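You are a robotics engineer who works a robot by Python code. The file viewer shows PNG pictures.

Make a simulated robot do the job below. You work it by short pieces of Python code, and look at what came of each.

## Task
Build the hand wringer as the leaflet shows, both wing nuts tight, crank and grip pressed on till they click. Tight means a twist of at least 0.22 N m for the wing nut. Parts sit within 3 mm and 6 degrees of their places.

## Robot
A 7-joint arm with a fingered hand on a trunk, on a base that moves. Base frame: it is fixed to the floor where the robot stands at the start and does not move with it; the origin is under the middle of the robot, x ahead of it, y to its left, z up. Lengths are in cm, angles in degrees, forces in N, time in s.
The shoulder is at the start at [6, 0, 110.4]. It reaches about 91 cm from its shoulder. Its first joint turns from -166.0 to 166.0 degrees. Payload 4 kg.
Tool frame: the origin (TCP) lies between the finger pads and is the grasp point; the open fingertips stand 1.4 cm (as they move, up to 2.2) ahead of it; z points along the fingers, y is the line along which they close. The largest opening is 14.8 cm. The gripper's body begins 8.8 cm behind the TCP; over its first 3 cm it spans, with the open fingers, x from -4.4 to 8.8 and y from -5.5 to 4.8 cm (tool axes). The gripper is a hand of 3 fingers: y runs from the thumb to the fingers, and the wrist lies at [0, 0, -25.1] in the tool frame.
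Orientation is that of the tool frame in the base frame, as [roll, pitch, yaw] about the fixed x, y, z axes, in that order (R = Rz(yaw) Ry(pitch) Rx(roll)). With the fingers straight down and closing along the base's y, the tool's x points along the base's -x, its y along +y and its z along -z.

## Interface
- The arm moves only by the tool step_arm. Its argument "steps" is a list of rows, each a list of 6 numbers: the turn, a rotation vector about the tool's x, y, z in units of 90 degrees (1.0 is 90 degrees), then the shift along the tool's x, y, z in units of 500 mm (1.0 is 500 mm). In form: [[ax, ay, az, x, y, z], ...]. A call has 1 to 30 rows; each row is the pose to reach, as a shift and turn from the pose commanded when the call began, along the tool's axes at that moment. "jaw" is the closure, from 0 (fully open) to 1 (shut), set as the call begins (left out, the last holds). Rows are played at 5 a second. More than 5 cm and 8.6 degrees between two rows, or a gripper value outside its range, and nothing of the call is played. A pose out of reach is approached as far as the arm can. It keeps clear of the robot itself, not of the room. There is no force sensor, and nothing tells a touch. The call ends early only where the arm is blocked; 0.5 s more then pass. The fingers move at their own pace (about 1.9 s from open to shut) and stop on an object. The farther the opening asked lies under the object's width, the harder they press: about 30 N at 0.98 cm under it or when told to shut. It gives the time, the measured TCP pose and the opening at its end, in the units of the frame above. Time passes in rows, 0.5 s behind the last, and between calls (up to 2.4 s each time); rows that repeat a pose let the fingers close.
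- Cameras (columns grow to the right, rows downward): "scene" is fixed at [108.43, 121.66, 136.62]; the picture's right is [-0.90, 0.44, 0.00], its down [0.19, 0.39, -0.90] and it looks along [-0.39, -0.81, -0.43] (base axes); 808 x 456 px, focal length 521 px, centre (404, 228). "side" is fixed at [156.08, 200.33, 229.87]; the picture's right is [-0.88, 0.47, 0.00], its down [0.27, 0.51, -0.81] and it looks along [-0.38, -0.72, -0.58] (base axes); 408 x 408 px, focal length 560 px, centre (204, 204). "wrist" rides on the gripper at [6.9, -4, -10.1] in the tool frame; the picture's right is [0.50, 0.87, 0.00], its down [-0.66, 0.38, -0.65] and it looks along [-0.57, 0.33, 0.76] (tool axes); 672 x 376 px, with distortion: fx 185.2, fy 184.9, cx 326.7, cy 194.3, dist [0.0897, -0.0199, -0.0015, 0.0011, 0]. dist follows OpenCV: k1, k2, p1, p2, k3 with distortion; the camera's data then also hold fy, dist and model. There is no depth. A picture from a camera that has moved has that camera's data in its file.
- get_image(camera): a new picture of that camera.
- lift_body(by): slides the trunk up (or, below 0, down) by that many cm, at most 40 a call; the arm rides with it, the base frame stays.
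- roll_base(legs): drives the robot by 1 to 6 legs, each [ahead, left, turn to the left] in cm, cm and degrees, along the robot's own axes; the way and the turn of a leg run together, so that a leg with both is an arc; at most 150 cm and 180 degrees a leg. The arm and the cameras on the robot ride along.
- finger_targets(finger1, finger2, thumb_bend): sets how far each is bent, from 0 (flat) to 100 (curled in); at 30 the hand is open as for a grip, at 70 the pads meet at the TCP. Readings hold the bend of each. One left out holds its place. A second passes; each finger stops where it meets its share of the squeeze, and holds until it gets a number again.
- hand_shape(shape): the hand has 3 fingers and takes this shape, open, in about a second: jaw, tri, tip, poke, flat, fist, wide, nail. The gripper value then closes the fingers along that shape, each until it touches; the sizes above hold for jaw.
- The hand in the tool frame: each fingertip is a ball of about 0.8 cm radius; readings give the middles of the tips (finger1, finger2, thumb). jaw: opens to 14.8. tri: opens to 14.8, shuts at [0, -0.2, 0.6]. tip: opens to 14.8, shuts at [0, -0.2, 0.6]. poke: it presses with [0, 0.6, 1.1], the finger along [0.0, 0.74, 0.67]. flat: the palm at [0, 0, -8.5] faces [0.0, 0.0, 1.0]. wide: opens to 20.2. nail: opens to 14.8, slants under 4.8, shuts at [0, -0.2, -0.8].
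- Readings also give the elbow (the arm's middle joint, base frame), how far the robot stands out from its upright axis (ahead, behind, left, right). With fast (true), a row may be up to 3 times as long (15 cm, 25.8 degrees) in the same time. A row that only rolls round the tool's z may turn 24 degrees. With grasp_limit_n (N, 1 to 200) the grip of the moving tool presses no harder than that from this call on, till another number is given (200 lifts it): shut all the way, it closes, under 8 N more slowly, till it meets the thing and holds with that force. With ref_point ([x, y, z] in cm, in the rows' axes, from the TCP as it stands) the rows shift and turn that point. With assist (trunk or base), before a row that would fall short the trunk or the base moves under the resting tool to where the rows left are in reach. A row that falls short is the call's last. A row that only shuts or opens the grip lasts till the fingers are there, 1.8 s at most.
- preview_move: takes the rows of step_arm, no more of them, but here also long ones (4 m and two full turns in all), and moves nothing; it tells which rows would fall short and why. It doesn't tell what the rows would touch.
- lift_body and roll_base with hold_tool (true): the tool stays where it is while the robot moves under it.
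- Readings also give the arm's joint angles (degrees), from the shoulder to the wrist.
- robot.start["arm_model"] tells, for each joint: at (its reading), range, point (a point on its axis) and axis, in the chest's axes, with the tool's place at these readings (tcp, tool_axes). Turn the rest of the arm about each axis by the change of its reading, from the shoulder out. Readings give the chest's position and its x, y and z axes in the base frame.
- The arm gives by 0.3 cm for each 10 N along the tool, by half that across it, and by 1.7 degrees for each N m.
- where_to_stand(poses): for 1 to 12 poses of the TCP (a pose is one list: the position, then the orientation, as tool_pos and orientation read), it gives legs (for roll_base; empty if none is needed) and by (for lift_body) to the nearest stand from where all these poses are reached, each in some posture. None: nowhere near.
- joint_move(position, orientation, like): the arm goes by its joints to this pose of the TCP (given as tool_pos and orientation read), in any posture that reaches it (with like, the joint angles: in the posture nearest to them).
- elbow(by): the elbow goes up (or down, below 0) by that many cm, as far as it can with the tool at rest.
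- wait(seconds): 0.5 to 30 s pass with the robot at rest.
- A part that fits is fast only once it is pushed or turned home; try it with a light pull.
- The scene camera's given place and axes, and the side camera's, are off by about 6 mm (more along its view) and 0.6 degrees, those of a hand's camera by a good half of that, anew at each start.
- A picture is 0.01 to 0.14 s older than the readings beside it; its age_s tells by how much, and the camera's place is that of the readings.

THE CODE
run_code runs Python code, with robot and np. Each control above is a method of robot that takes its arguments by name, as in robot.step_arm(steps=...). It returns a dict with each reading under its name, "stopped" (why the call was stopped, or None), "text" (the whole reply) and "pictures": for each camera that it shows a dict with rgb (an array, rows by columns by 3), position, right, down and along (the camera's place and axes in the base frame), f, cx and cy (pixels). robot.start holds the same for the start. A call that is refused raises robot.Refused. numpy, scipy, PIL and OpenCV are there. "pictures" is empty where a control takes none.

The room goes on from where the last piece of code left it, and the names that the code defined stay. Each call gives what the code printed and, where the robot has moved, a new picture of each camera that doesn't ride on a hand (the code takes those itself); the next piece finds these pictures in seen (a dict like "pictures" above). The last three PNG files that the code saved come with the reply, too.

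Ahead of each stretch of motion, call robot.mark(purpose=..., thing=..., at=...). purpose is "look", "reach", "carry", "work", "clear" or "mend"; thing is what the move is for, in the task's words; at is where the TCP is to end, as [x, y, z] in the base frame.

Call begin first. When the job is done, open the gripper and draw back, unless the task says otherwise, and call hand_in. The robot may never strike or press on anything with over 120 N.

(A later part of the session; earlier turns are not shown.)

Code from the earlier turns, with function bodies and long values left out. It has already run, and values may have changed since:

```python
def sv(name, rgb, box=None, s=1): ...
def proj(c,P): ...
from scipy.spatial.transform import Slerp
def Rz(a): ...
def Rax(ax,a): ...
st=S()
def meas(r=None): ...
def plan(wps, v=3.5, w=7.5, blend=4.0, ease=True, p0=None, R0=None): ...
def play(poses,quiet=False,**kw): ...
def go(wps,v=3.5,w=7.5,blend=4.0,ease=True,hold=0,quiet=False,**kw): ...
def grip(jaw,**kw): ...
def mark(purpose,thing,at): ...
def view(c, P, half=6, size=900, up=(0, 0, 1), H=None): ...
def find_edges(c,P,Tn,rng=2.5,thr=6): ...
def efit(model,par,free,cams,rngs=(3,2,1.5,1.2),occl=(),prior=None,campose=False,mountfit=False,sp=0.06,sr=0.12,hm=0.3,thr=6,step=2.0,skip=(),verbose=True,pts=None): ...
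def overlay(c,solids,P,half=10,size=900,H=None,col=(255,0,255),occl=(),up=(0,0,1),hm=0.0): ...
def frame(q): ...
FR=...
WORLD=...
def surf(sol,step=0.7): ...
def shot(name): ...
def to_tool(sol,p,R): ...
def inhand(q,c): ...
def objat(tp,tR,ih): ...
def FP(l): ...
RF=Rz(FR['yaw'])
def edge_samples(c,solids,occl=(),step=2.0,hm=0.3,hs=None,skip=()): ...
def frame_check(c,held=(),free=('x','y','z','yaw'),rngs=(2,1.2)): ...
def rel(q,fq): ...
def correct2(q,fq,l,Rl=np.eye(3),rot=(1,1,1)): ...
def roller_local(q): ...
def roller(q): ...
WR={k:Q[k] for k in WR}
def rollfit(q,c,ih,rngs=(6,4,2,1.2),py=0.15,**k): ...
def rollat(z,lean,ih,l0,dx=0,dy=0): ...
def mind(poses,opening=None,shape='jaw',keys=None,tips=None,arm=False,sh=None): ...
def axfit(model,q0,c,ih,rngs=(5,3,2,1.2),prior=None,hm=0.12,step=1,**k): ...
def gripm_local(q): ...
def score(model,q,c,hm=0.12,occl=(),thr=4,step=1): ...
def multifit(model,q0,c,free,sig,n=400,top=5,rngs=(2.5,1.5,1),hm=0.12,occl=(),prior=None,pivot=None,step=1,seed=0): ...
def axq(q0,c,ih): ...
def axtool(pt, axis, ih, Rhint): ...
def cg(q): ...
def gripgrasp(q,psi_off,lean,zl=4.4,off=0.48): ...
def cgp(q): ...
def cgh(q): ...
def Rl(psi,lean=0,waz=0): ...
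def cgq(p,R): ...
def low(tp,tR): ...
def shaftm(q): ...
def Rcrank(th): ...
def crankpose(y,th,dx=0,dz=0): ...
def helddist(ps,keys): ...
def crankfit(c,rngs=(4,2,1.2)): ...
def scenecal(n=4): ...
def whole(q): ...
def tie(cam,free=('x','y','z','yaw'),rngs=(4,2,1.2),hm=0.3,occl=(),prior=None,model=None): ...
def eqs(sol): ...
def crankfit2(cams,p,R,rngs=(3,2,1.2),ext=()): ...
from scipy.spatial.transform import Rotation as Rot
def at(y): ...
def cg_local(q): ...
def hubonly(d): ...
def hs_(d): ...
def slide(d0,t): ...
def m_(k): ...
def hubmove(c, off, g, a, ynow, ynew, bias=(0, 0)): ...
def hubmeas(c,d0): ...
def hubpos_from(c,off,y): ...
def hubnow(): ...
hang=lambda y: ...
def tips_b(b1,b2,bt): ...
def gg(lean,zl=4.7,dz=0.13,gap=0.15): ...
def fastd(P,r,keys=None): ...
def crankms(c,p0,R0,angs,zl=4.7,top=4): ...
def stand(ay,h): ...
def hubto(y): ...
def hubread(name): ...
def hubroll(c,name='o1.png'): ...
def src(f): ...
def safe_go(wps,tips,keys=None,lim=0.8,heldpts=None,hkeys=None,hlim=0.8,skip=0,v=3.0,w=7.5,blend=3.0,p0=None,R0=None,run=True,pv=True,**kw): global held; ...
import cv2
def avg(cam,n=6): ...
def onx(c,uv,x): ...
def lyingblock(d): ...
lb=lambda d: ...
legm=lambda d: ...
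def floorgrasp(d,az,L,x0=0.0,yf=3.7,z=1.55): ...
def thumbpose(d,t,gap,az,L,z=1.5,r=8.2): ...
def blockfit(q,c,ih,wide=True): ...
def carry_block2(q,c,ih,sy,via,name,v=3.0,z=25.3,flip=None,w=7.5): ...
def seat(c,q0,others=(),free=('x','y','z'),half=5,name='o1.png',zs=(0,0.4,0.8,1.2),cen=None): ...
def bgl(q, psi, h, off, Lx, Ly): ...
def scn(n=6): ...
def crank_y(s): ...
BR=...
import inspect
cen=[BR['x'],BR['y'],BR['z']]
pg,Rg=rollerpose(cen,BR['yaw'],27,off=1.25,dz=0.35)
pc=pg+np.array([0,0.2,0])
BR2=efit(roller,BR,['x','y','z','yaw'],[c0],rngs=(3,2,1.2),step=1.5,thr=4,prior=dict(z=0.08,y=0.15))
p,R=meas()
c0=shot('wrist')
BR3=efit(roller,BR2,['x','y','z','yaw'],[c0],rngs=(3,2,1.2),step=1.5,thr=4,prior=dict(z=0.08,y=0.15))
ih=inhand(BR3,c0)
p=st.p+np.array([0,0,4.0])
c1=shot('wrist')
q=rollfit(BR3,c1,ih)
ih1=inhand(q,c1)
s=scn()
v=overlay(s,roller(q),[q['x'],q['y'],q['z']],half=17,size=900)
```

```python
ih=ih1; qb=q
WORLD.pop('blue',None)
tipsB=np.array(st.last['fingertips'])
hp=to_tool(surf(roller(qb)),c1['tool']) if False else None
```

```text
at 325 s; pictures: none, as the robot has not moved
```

```python
hp=surf(to_tool(roller(qb),*c1['tool']),step=1.0); print(hp.shape)
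LB=10
pA,RA=rollat(28.5,LB,ih,27,dx=-8,dy=2.0)
pB,RB=rollat(28.5,LB,ih,27)
pC,RC=rollat(25.6,LB,ih,27)
pm=st.p+np.array([6,-3,11.0]); Rm=Slerp([0,1],Rot.from_matrix([st.R,RA]))(0.25).as_matrix()
pn=np.array([70.,33,108.5]); Rn=Slerp([0,1],Rot.from_matrix([st.R,RA]))(0.8).as_matrix()
print(pA,pB,pC, np.degrees(np.arccos(-RC[2,2])), RC.round(2))
wps=[(pm,Rm),(pn,Rn),(pA+[1.5,0,0.5],RA),(pB,RB),(pC,RC)]
ok=safe_go(wps,tipsB,heldpts=hp,hlim=1.2,lim=2,v=3.0,run=False)
ps=plan(wps,v=3.0,blend=3.0); held=hp
for i in range(0,len(ps),2): print(i,ps[i][0].round(1),helddist([ps[i]],['frame','leaflet','spr1','nut1','cradle']))
```

```text
(1312, 3)
[ 72.952  21.823 108.95 ] [ 80.974  19.914 108.95 ] [ 80.974  19.914 106.05 ] 9.888496683309807 [[ 0.02 -0.99 -0.17]
 [-1.   -0.02  0.  ]
 [-0.    0.17 -0.99]]
21 rows; hand (5.74, 'table', 'thumbdistal') held (1.52, 'frame', 20)
every row is in reach
0 [48.4 50.5 89. ] (2.89, 'cradle', 0)
2 [51.2 49.1 94.1] (7.69, 'cradle', 0)
4 [54.2 47.3 98.8] (12.37, 'cradle', 0)
6 [ 58.2  43.8 101.4] (99, None, None)
8 [ 62.2  40.1 103.8] (12.97, 'frame', 0)
10 [ 66.3  36.4 106.3] (9.67, 'frame', 0)
12 [ 70.   32.4 108.4] (7.64, 'frame', 0)
14 [ 72.4  27.  109. ] (6.63, 'frame', 0)
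16 [ 75.2  22.1 109.3] (5.76, 'frame', 0)
18 [ 80.4  20.1 108.8] (5.07, 'frame', 0)
20 [ 81.   19.9 106. ] (1.52, 'frame', 0)
at 325 s; pictures: scene, side
```

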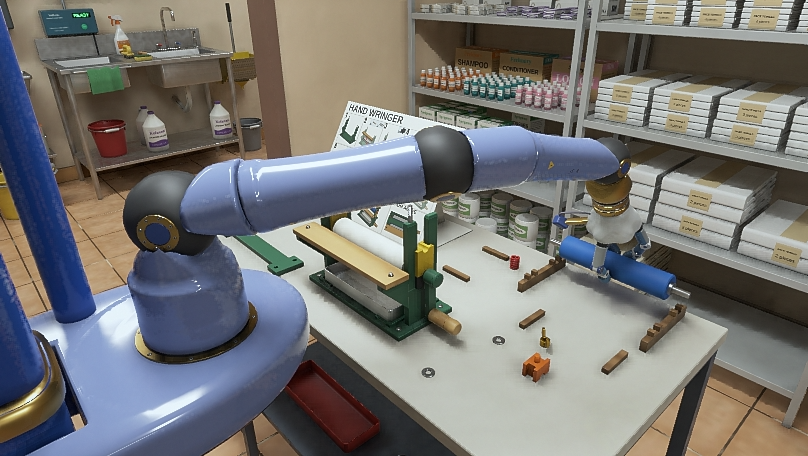

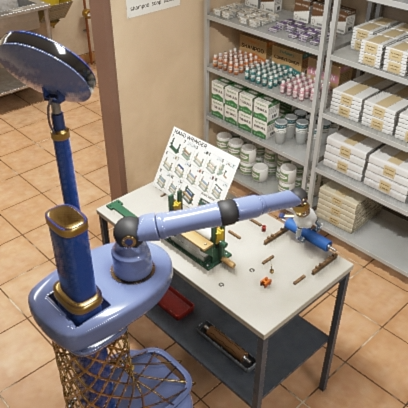

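```python
mark('carry','blue roller',rollat(15.75,LB,ih,27)[0])
safe_go(wps,tipsB,heldpts=hp,hlim=1.2,lim=2,v=3.0)
print(st.last['fingertips'])
c=shot('wrist')
q=rollfit(qb,c,ih); ih2=inhand(q,c); print(ih2[0].round(2), np.degrees(Rot.from_matrix(ih2[1]@ih[1].T).as_rotvec()).round(2))
fq=frame_check(c,roller(q))
print(rel(q,fq))
v=overlay(c,roller(q)+frame(fq),FP([0,3,21]),half=18,size=1000); sv('b.png',v['rgb'])
s=scn(); v=overlay(s,roller(q),FP([0,0,20]),half=17,size=1000); sv('c.png',v['rgb'])
```

```text
21 rows; hand (5.74, 'table', 'thumbdistal') held (1.52, 'frame', 20)
every row is in reach
t=329.8 T-pos [ 81.04  19.9  106.41] err [ 0.07 -0.02  0.36] rot err [-0.3 -0.2  0.2] open 4.9 bend [70.0, 70.0, 51.0] J [76.8, 9.1, 92.6, 119.8, -14.4, 51.9, 22.0] stopped: None
[[0.71, 1.41, 0.07], [-0.69, 1.36, 0.06], [0.0, -4.27, 0.6]]
x=82.487(0.01) y=20.035(0.08) z=106.154(0.02) yaw=1.412(0.07) rx_=-2.035(0.12)
   wrist 305 med|e|=0.08 
[-0.17 -1.51  0.06] [-17.18   1.77   0.08]
x=82.402(0.04) y=19.991(0.09) z=80.017(0.06) yaw=0.669(0.19)
   wrist 87 med|e|=0.24 
(array([ 0.085,  0.043, 26.136]), array([-2.035,  0.   ,  0.743]))
at 330 s; pictures: scene, side, b.png, c.png
```

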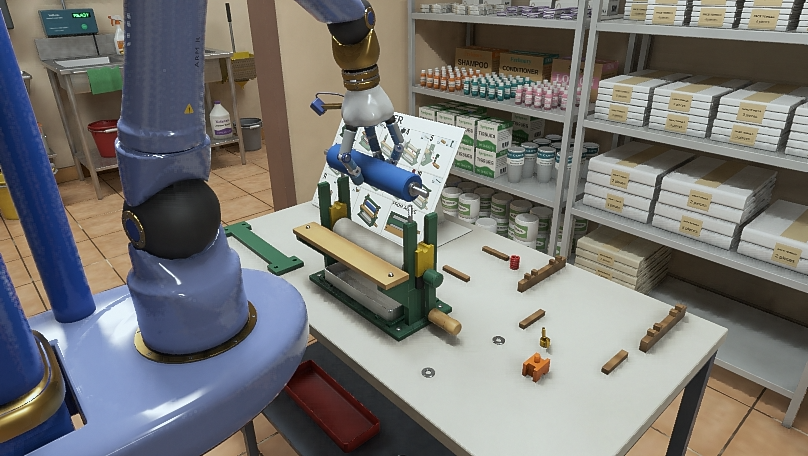

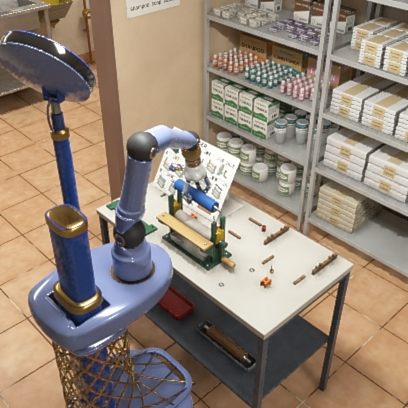

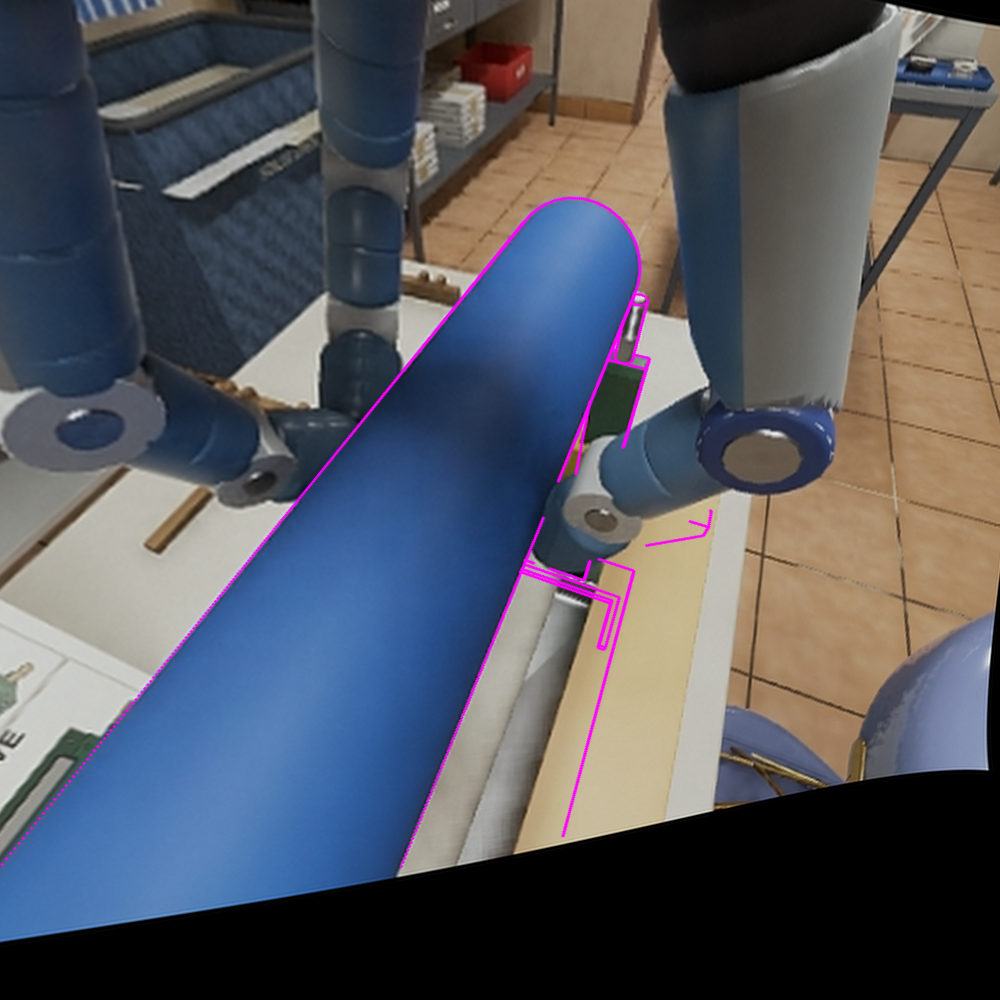

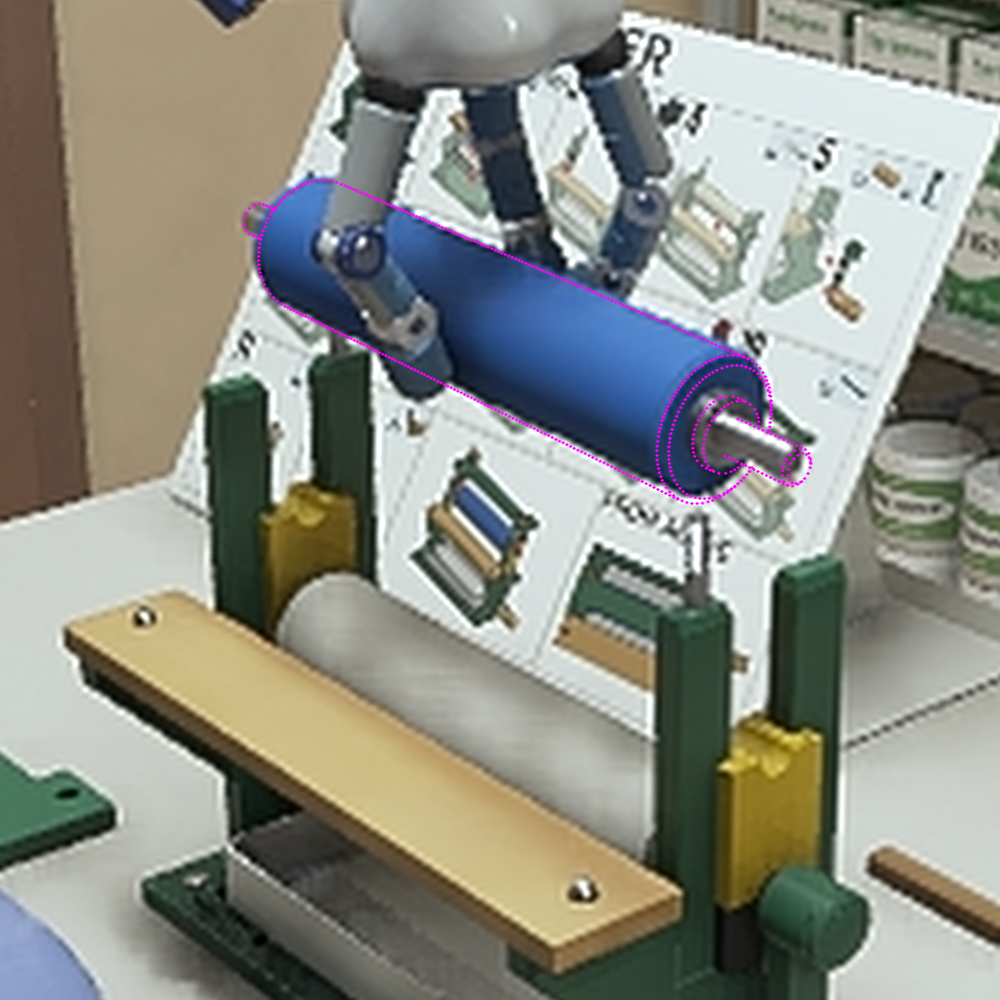

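```python
s=scn(8); st_=tie(s,occl=eqs(roller(q)))
qs=efit(roller,q,['x','y','z','yaw','rx_'],[st_],rngs=(3,2,1.2),step=1,thr=4,prior=dict(x=0.1,z=0.3,yaw=0.3)); print(rel(qs,FR))
qj=efit(roller,q,['x','y','z','yaw','rx_'],[st_,c],rngs=(3,2,1.2),step=1,thr=4); print(rel(qj,FR))
v=overlay(st_,roller(qj)+whole(FR),FP([0,0,20]),half=17,size=1000); sv('c.png',v['rgb'])
```

```text
x=82.421(0.06) y=20.014(0.07) z=80.032(0.06) yaw=0.647(0.05)
   None 1551 med|e|=0.34 
x=82.505(0.09) y=19.803(0.11) z=106.258(0.05) yaw=1.261(0.17) rx_=-1.658(0.13)
   None 329 med|e|=0.21 
(array([ 0.082, -0.215, 26.228]), array([-1.658,  0.   ,  0.611]))
x=82.508(0.00) y=19.784(0.02) z=106.199(0.01) yaw=1.257(0.04) rx_=-1.728(0.06)
   None 332 med|e|=0.33 
   wrist 469 med|e|=0.17 
(array([ 0.086, -0.234, 26.169]), array([-1.728,  0.   ,  0.607]))
at 330 s; pictures: c.png
```

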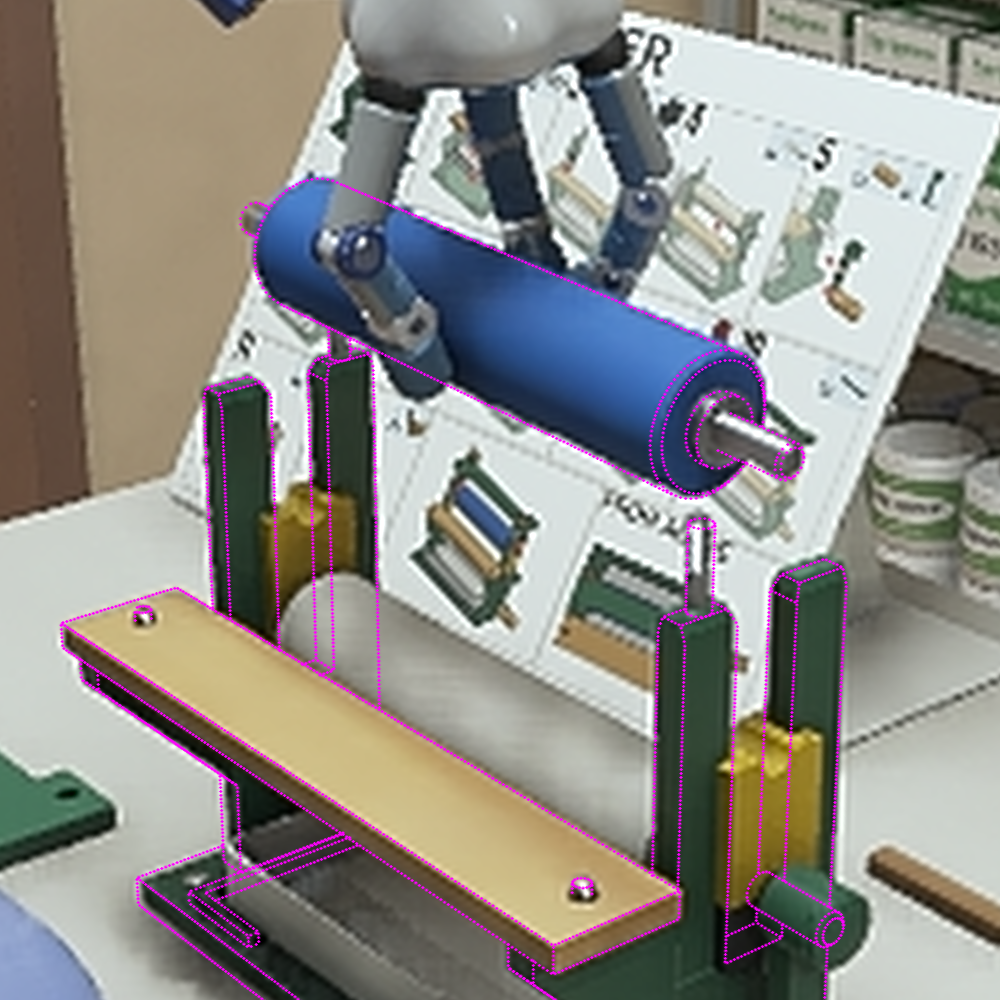

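```python
qb=qj; ih=inhand(qb,c)
p1,R1=correct2(qb,FR,[0,0,23.5]); p2,R2=correct2(qb,FR,[0,0,17.7])
hp=surf(to_tool(roller(qb),*c['tool']),step=0.6); tipsB=np.array(st.last['fingertips'])
print(st.p,p1,p2)
safe_go([(p1,R1),(p2,R2)],tipsB,heldpts=hp,hlim=0.2,lim=1,v=1.8,w=1.5,blend=1.0)
print(st.last['fingertips'])
def rolljoint(q,ih,name='c.png',zc=17):
    c=shot('wrist'); s=scn(8)
    q=rollfit(q,c,ih,verbose=False)
    s=tie(s,occl=eqs(roller(q)))
    oc=eqs(WORLD['frame']+WORLD['in_yR']+WORLD['in_yL'])
    q=efit(roller,q,['x','y','z','yaw','rx_'],[s,c],rngs=(3,2,1.2),step=1,thr=4,occl=oc); print(rel(q,FR))
    sv(name,overlay(s,roller(q),FP([0,0,zc]),half=15,size=1100,H=800,occl=oc)['rgb'])
    sv('b.png',overlay(c,roller(q)+frame(FR),FP([0,9,zc]),half=9,size=900)['rgb'])
    return q,c,s
qb,c,s=rolljoint(qb,ih); ih=inhand(qb,c); print(ih[0])
```

```text
[ 80.974  19.914 106.05 ] [ 80.887  20.168 103.386] [80.887 20.168 97.586]
6 rows; hand (2.66, 'in_white', 'thumbdistal') held (0.44, 'in_yR', 5)
every row is in reach
t=331.5 T-pos [80.88 20.26 97.75] err [-0.01  0.09  0.16] rot err [-0.5 -0.3  0.3] open 4.9 bend [70.0, 70.0, 51.0] J [47.4, 18.0, 65.3, 127.2, -32.0, 40.2, 38.6] stopped: None
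[[0.71, 1.41, 0.07], [-0.6, 1.44, -0.03], [0.0, -4.27, 0.6]]
x=82.423(0.06) y=20.034(0.07) z=80.042(0.05) yaw=0.710(0.06)
   None 1518 med|e|=0.35 
x=82.382(0.00) y=20.333(0.05) z=97.575(0.01) yaw=1.077(0.04) rx_=-1.614(0.08)
   None 243 med|e|=0.45 
   wrist 439 med|e|=0.18 
(array([-0.034,  0.316, 17.545]), array([-1.614,  0.   ,  0.427]))
[-0.068 -1.515 -0.096]
at 331 s; pictures: scene, side, c.png, b.png
```

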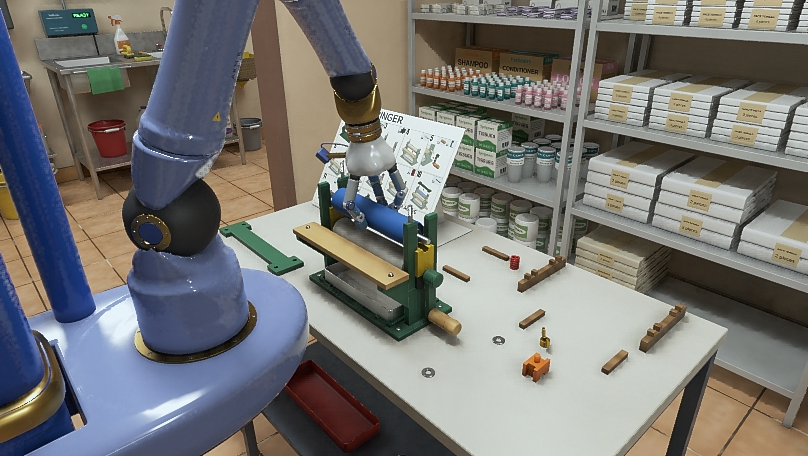

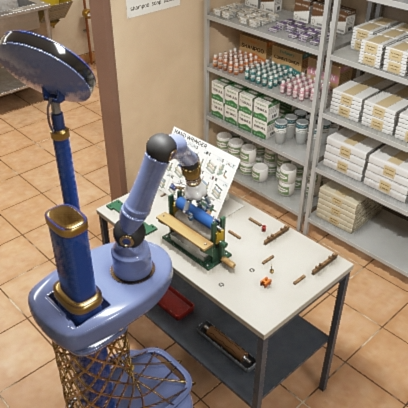

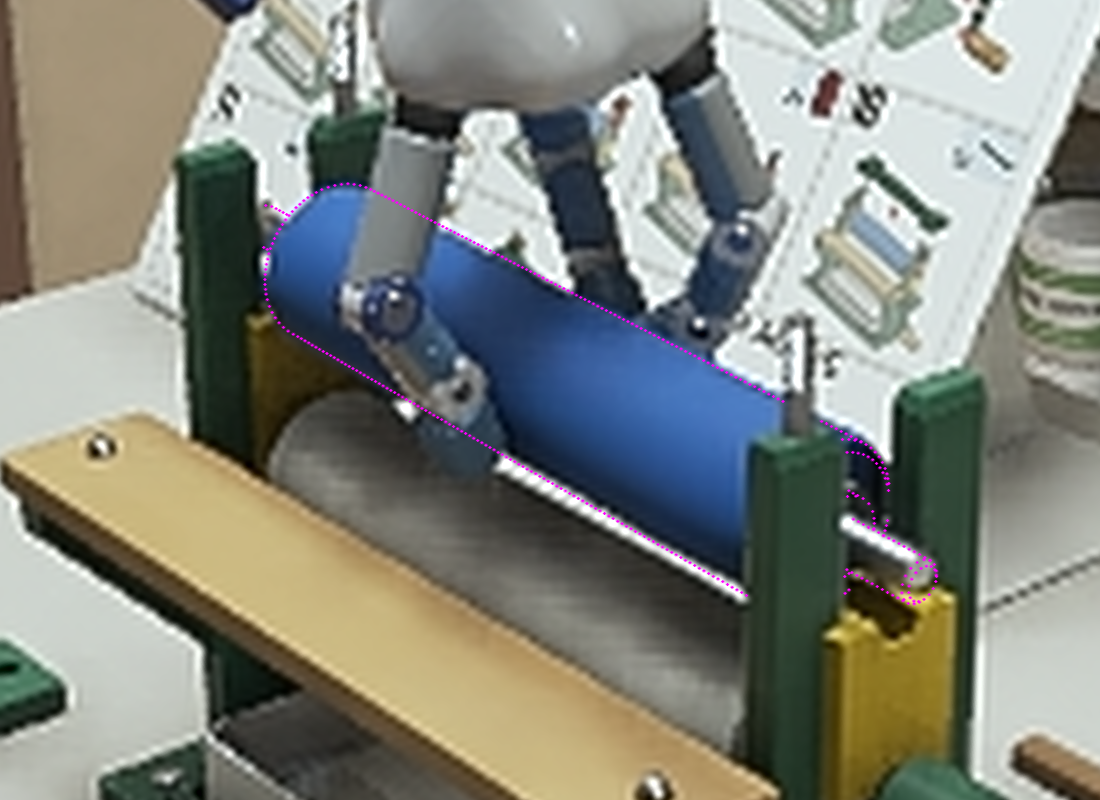

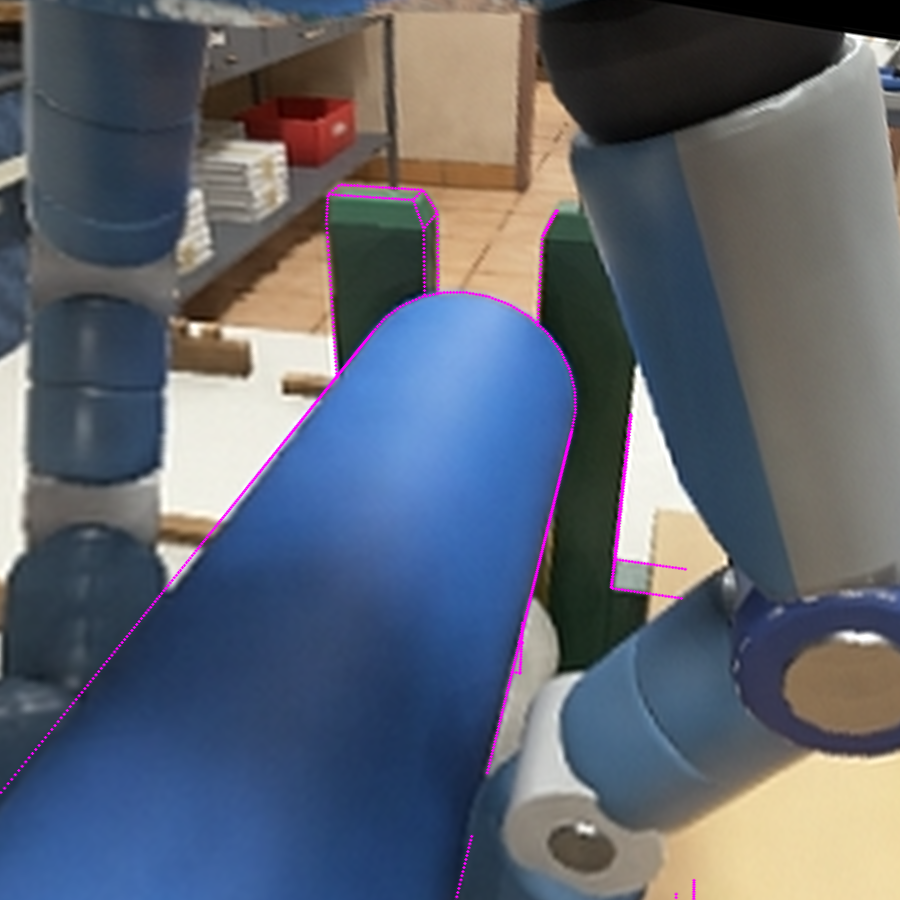

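```python
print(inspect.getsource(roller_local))
oc=eqs(WORLD['frame']+WORLD['in_yR']+WORLD['in_yL']+WORLD['board'])
fq=frame_check(c,roller(qb))
for y0 in (-0.3,0,0.3):
    qq=efit(roller,dict(qb,y=FR['y']+y0),['x','y','z','yaw','rx_'],[c],rngs=(3,2,1.2),step=1,thr=4,verbose=False); print('wrist',rel(qq,fq),rel(qq,FR)[0])
for y0 in (-0.3,0,0.3):
    qq=efit(roller,dict(qb,y=FR['y']+y0),['y','z','rx_'],[s],rngs=(2,1.2),step=0.5,thr=4,occl=oc,verbose=False); print('scene',rel(qq,FR))
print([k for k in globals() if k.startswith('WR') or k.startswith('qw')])
v=view(s,FP([0,-10,14.5]),6,900); sv('a.png',v['rgb'])
v=overlay(s,roller(qb)+WORLD['in_white']+WORLD['frame'],FP([0,-10,14.5]),6,900); sv('b.png',v['rgb'])
v=overlay(s,roller(qb)+WORLD['frame'],FP([0,12,17]),5,900); sv('c.png',v['rgb'])
```

```text
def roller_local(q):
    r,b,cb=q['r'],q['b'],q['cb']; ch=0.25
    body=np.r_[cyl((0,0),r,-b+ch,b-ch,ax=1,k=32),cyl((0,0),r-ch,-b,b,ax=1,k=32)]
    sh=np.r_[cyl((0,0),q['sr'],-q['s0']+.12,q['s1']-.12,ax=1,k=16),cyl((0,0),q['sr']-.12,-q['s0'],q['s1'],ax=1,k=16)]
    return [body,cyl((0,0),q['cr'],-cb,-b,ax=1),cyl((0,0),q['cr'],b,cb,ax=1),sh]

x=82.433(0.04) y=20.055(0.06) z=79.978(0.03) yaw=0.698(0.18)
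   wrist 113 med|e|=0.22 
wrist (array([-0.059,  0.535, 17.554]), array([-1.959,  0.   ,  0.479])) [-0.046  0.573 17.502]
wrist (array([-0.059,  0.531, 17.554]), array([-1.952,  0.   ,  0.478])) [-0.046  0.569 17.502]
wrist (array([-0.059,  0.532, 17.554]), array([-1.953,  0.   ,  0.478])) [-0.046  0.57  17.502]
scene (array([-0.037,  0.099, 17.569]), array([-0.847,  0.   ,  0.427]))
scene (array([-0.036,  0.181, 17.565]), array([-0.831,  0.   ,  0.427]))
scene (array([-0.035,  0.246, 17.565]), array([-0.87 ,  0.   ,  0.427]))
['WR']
at 331 s; pictures: a.png, b.png, c.png
```

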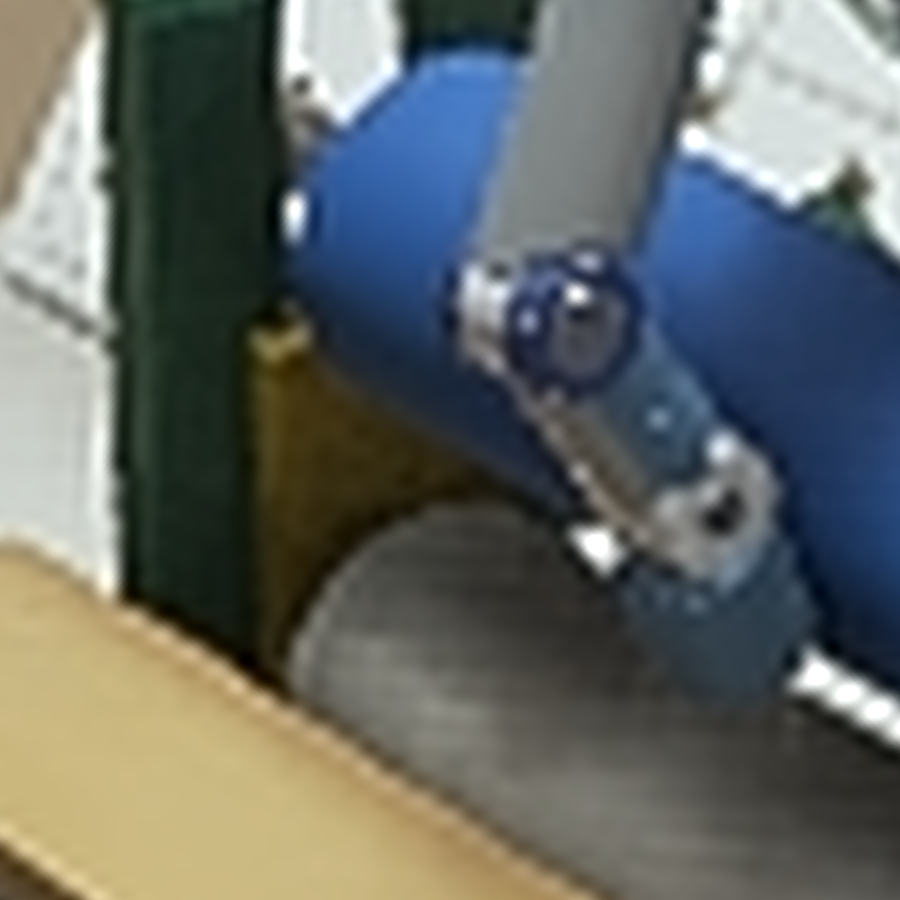

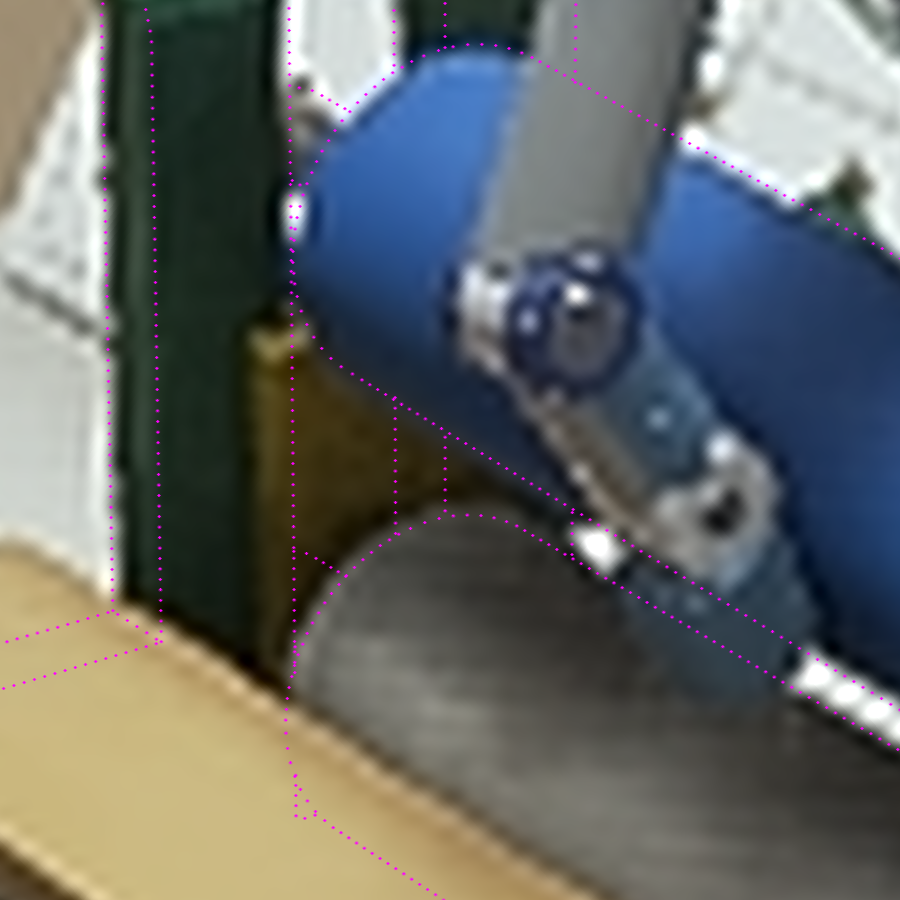

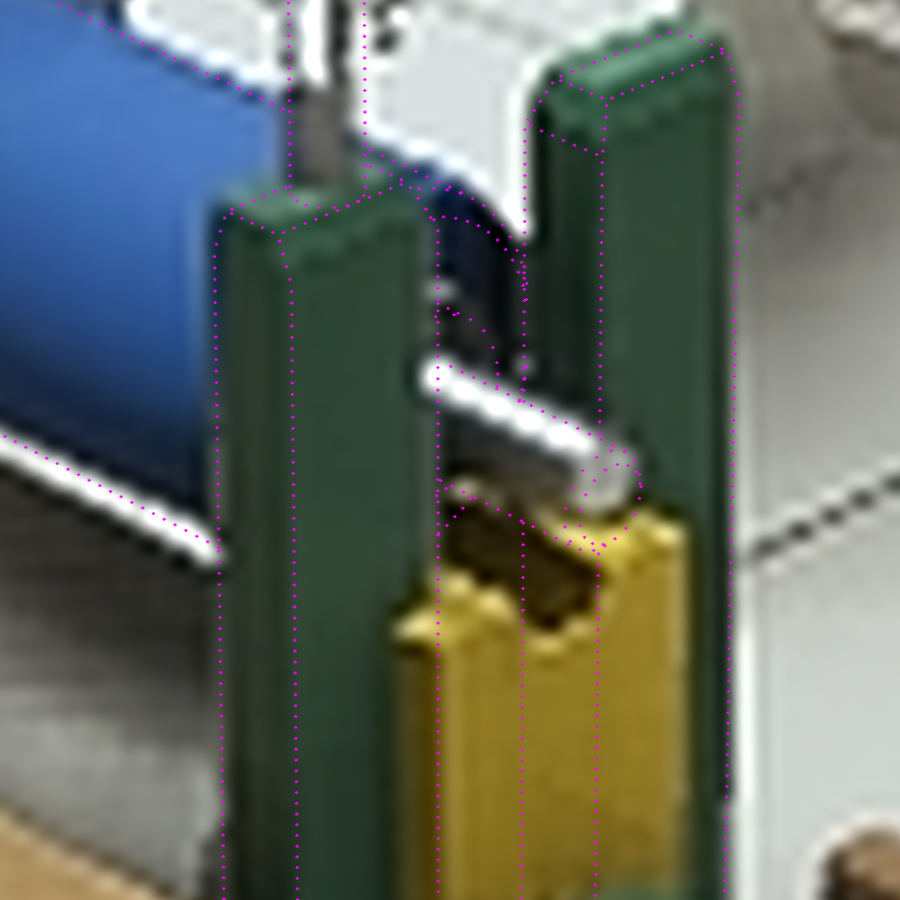

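```python
for r_ in (2.4,):
    qq=efit(roller,dict(BR3,rx_=0.,ry_=0.),['x','y','z','yaw','rx_'],[c0],rngs=(3,2,1.2),step=1,thr=4)
    qq=efit(roller,dict(BR3,rx_=0.,ry_=0.),['x','y','z','yaw'],[c0],rngs=(3,2,1.2),step=1,thr=4); print(inhand(qq,c0)[0])
    qq=efit(roller,dict(BR3,rx_=0.,ry_=0.),['x','y','z','yaw','rx_'],[c0],rngs=(3,2,1.2),step=1,thr=4,hm=0.1,verbose=False); print(inhand(qq,c0)[0],qq['rx_'])
for t in (-0.5,-0.85,-1.3,-1.95):
    qq=efit(roller,dict(qb,rx_=t),['x','y','z','yaw'],[c],rngs=(3,2,1.2),step=1,thr=4); print(t,rel(qq,fq)[0],inhand(qq,c)[0], round(score(roller,qq,c),3))
qq=efit(roller,dict(qb),['x','y','z','yaw','rx_'],[c],rngs=(3,2,1.2),step=1,thr=4)
im=np.array(c['rgb']).astype(np.uint8).copy(); S_,Q,Tn=edge_samples(c,roller(qq),(),1.0,0.3); u,nv,ok,w=find_edges(c,Q,Tn,2,4); e=((proj(c,Q)-u)*nv).sum(1)
big=cv2.resize(im,None,fx=2,fy=2,interpolation=cv2.INTER_CUBIC)
for uv,ee,o,n_ in zip(u,e,ok,nv):
    if o: cv2.line(big,tuple((uv*2+.5).astype(int)),tuple((uv*2+.5+n_*ee*30).astype(int)),(255,0,255),1)
sv('a.png',big[::-1,::-1])
```

```text
x=48.681(0.02) y=50.727(0.12) z=82.861(0.02) yaw=0.736(0.16) rx_=-0.223(0.15)
   wrist 473 med|e|=0.12 
x=48.692(0.02) y=50.571(0.07) z=82.872(0.02) yaw=0.494(0.06)
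   wrist 474 med|e|=0.15 
[-0.006 -1.441  0.366]
[-0.158 -1.438  0.378] -0.2187863108453305
x=82.370(0.01) y=20.165(0.04) z=97.454(0.01) yaw=0.814(0.04)
   wrist 469 med|e|=0.22 
-0.5 [-0.062  0.111 17.475] [ 0.102 -1.52   0.022] 0.708
x=82.358(0.01) y=20.380(0.04) z=97.430(0.01) yaw=0.971(0.03)
   wrist 458 med|e|=0.11 
-0.85 [-0.071  0.326 17.452] [-0.112 -1.516  0.052] 0.787
x=82.379(0.01) y=20.279(0.05) z=97.543(0.01) yaw=0.974(0.04)
   wrist 441 med|e|=0.24 
-1.3 [-0.051  0.225 17.565] [-0.013 -1.517 -0.066] 0.603
x=82.368(0.01) y=20.585(0.05) z=97.532(0.01) yaw=1.175(0.03)
   wrist 427 med|e|=0.17 
-1.95 [-0.059  0.531 17.554] [-0.319 -1.511 -0.046] 0.665
x=82.368(0.01) y=20.587(0.08) z=97.532(0.02) yaw=1.177(0.05) rx_=-1.954(0.11)
   wrist 427 med|e|=0.17
at 331 s; pictures: a.png
```

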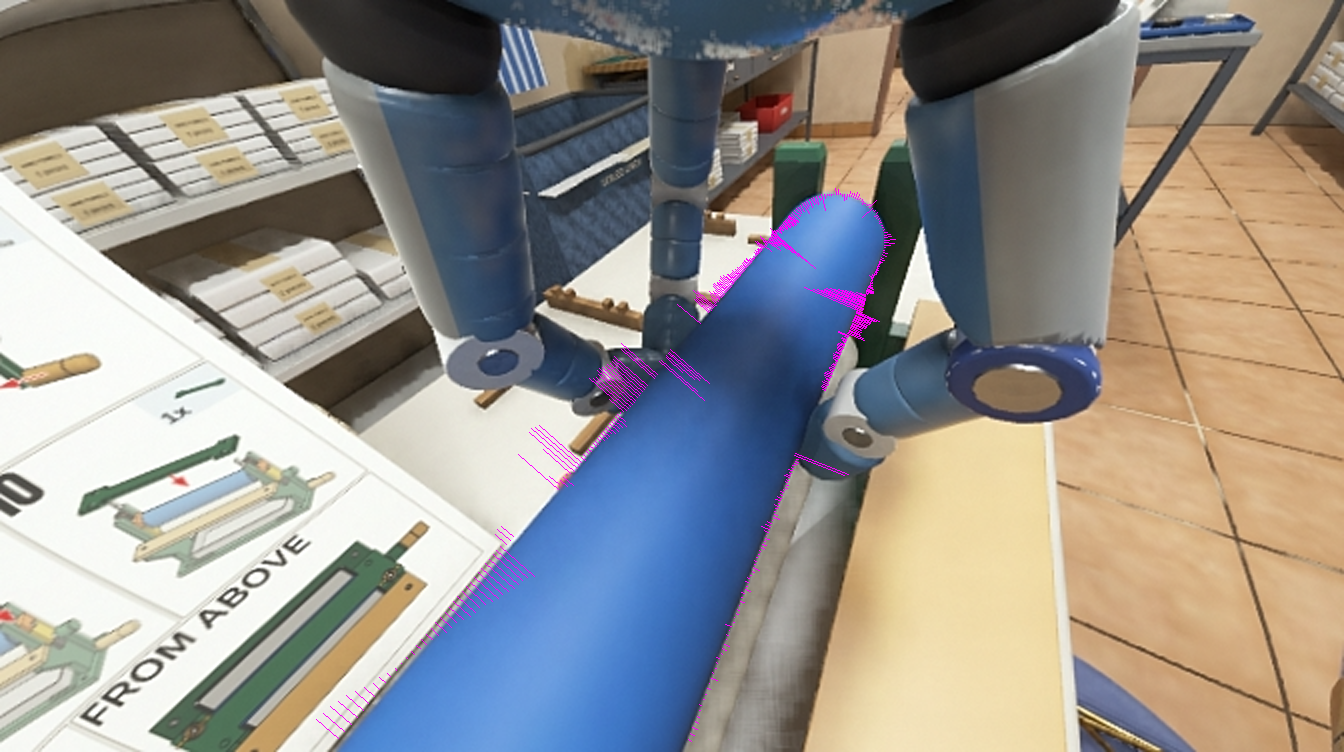

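```python
q0=efit(roller,dict(qb,rx_=-0.85),['x','y','z','yaw'],[c],rngs=(3,2,1.2),step=1,thr=4,verbose=False)
qq=efit(roller,q0,['x','y','z','yaw','rx_'],[c],rngs=(1.2,1.0),step=1,thr=4); print(rel(qq,fq),rel(qq,FR)[0],score(roller,qq,c))
qj=efit(roller,qq,['x','y','z','yaw','rx_'],[c,s],rngs=(1.2,1.0),step=1,thr=4,occl=oc); print(rel(qj,FR))
qs=efit(roller,dict(qq,z=qq['z']+0.08),['y','z'],[s],rngs=(1.5,1.0),step=0.5,thr=4,occl=oc); print(rel(qs,FR))
print(WR, rel(WR,FR))
ocw=eqs(WORLD['frame']+WORLD['in_yR']+WORLD['in_yL']+WORLD['board']+roller(qq)+WORLD['in_crank'])
Ww=dict(WR,x=FR['x'],y=FR['y']-0.1,z=FR['z']+10.93,yaw=FR['yaw'],rx_=0.,ry_=0.)
qw=efit(lambda d:roller(d)[:1],Ww,['y','z'],[s],rngs=(1.5,1.0),step=0.5,thr=4,occl=ocw); print(rel(qw,FR))
print(WORLD['in_white'][0].min(0),WORLD['in_white'][0].max(0))
```

```text
x=82.354(0.01) y=20.477(0.08) z=97.419(0.01) yaw=1.041(0.05) rx_=-1.010(0.10)
   wrist 453 med|e|=0.08 
(array([-0.074,  0.423, 17.441]), array([-1.01 ,  0.   ,  0.343])) [-0.061  0.461 17.389] 0.8011096955125084
x=82.364(0.00) y=20.321(0.04) z=97.447(0.01) yaw=0.976(0.04) rx_=-0.837(0.07)
   wrist 458 med|e|=0.14 
   None 216 med|e|=0.55 
(array([-0.052,  0.305, 17.417]), array([-0.837, -0.   ,  0.326]))
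y=20.330(0.04) z=97.583(0.01)
   None 464 med|e|=0.22 
(array([-0.063,  0.314, 17.553]), array([-1.01 , -0.   ,  0.391]))
{'x': np.float64(57.154363562974716), 'y': np.float64(50.87295650579894), 'z': np.float64(82.84320230872734), 'yaw': np.float64(0.6169112824288279), 'r': 2.4, 'b': np.float64(10.672351320138194), 'cb': 11.15, 'cr': np.float64(1.1688865438993303), 'sr': 0.6, 's0': np.float64(14.061529396623692), 's1': np.float64(16.563757204576433)} (array([-24.914,  31.141,   2.813]), array([ 0.   ,  0.   , -0.033]))
y=19.912(0.05) z=91.054(0.02)
   None 172 med|e|=0.07 
(array([-0.001, -0.105, 11.024]), array([0., 0., 0.]))
[79.902  9.321 88.55 ] [84.938 30.713 93.35 ]
at 331 s; pictures: none, as the robot has not moved
```

```python
qb=dict(qj); ih=inhand(qb,c)
p0=st.p.copy(); R0=st.R
dR=Rax(RF[:,0],0.5)@Rz(-0.3)
d=RF@np.array([0.05,-0.29,0])
cen=np.array([qb['x'],qb['y'],qb['z']])
pb=cen+dR@(p0-cen)+d; Rb=dR@R0
play([(pb+[0,0,-0.2],Rb),(pb+[0,0,-0.5],Rb),(pb+[0,0,-0.9],Rb),(pb+[0,0,-1.35],Rb),(pb+[0,0,-1.75],Rb)])
print(st.last['fingertips'])
def rolljoint(q,ih,name='c.png',zc=17):
    c=shot('wrist'); s=scn(8)
    p,R=objat(*c['tool'],ih); q=dict(q,x=p[0],y=p[1],z=p[2])
    out=[]
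    for t in (-1.5,-0.8,0,0.8,1.5):
        qq=efit(roller,dict(q,rx_=t),['x','y','z','yaw'],[c],rngs=(3,2,1.2),step=1.5,thr=4,verbose=False)
        qq=efit(roller,qq,['x','y','z','yaw','rx_'],[c],rngs=(1.2,1.0),step=1.5,thr=4,verbose=False); out.append((score(roller,qq,c),qq))
    out.sort(key=lambda a:-a[0]); q=out[0][1]; print('wrist',round(out[0][0],2),rel(q,FR))
    s=tie(s,occl=eqs(roller(q)))
    oc=eqs(WORLD['frame']+WORLD['in_yR']+WORLD['in_yL']+WORLD['board'])
    qs=efit(roller,dict(q,z=q['z']+0.1),['y','z','rx_'],[s],rngs=(2,1.5,1.0),step=0.5,thr=4,occl=oc); print('scene',rel(qs,FR))
    sv(name,overlay(s,roller(qs),FP([0,0,zc]),half=15,size=1100,H=800,occl=oc)['rgb'])
    sv('b.png',view(s,FP([0,12,zc]),5,700)['rgb'])
    return q,c,s,qs
qb,c,s,qs=rolljoint(qb,ih,zc=16); ih=inhand(qb,c); print(ih[0])
```

```text
t=332.7 T-pos [81.14 19.83 96.05] err [ 0.2  -0.05  0.22] rot err [-0.3 -0.1  0.1] open 4.9 bend [70.0, 70.0, 51.0] J [42.2, 19.4, 61.0, 128.5, -36.4, 38.2, 44.0] stopped: None
[[0.71, 1.41, 0.07], [-0.6, 1.44, -0.03], [0.0, -4.27, 0.6]]
wrist 0.83 (array([ 0.2  , -0.023, 15.759]), array([-0.177,  0.   , -0.139]))
x=82.409(0.06) y=20.006(0.07) z=80.024(0.05) yaw=0.660(0.06)
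   None 1527 med|e|=0.34 
y=20.033(0.03) z=95.970(0.02) rx_=0.240(0.13)
   None 431 med|e|=0.18 
scene (array([ 0.2  ,  0.014, 15.94 ]), array([ 0.24 ,  0.   , -0.139]))
[-0.183 -1.514  0.043]
at 333 s; pictures: scene, side, c.png, b.png
```

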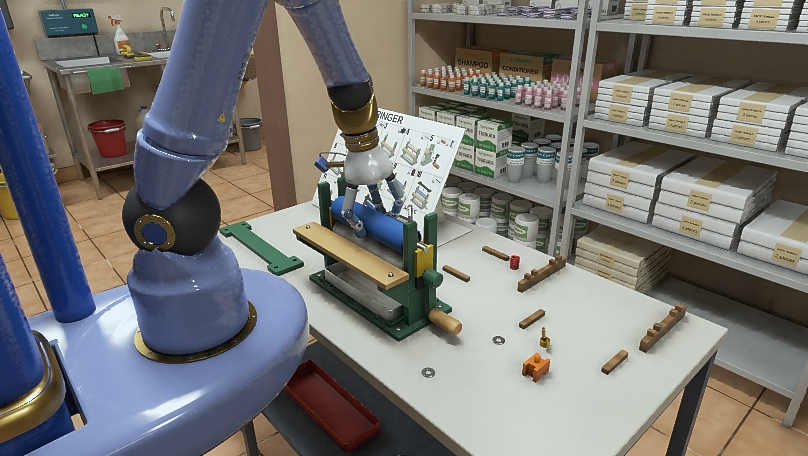

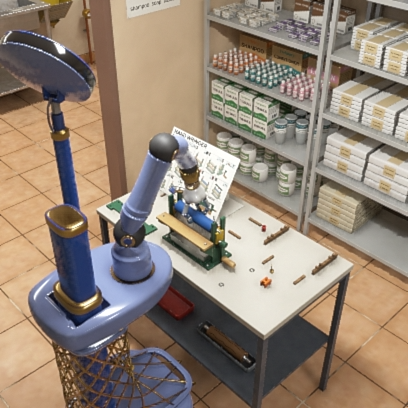

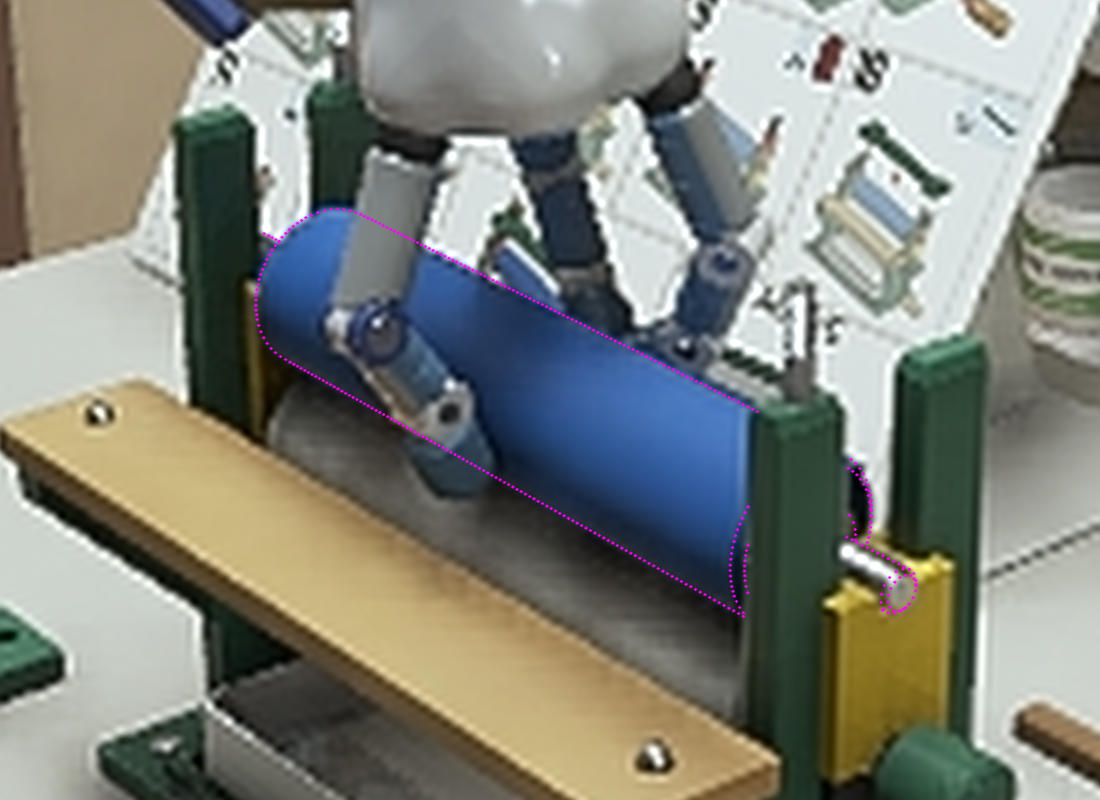

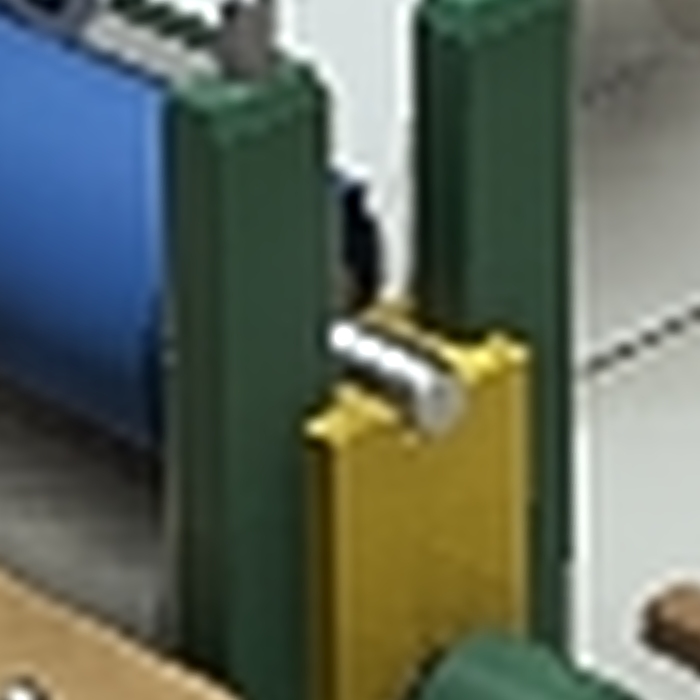

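```python
play([(st.p+RF@np.array([-0.18,0,-0.12]),st.R)])
mark('clear','blue roller',st.p+[0,0,9])
grip(1-8.6/20.2)
print(st.last['fingertips'])
qb,c,s,qs=rolljoint(qb,ih,zc=16)
```

```text
t=333.5 T-pos [80.99 19.95 96.08] err [0.23 0.07 0.37] rot err [-0.2 -0.2  0.1] open 4.92 bend [70.0, 70.0, 51.0] J [41.8, 19.8, 60.7, 128.1, -36.6, 38.5, 44.1] stopped: None
t=335.2 T-pos [80.88 19.85 95.88] err [ 0.12 -0.04  0.17] rot err [-0.2 -0.3  0.1] open 8.86 bend [47.0, 47.0, 45.0] J [41.5, 20.1, 60.4, 128.1, -36.9, 38.4, 44.4] stopped: None
[[4.37, 2.49, 0.59], [-4.29, 2.57, 0.48], [-0.02, -5.42, 0.7]]
wrist 0.91 (array([-0.107, -0.018, 15.694]), array([-0.142,  0.   , -0.103]))
x=82.381(0.06) y=19.985(0.07) z=79.996(0.06) yaw=0.662(0.06)
   None 1522 med|e|=0.35 
y=19.884(0.03) z=95.944(0.02) rx_=0.654(0.12)
   None 392 med|e|=0.26 
scene (array([-0.108, -0.131, 15.914]), array([ 0.654,  0.   , -0.103]))
at 335 s; pictures: scene, side, c.png, b.png
```

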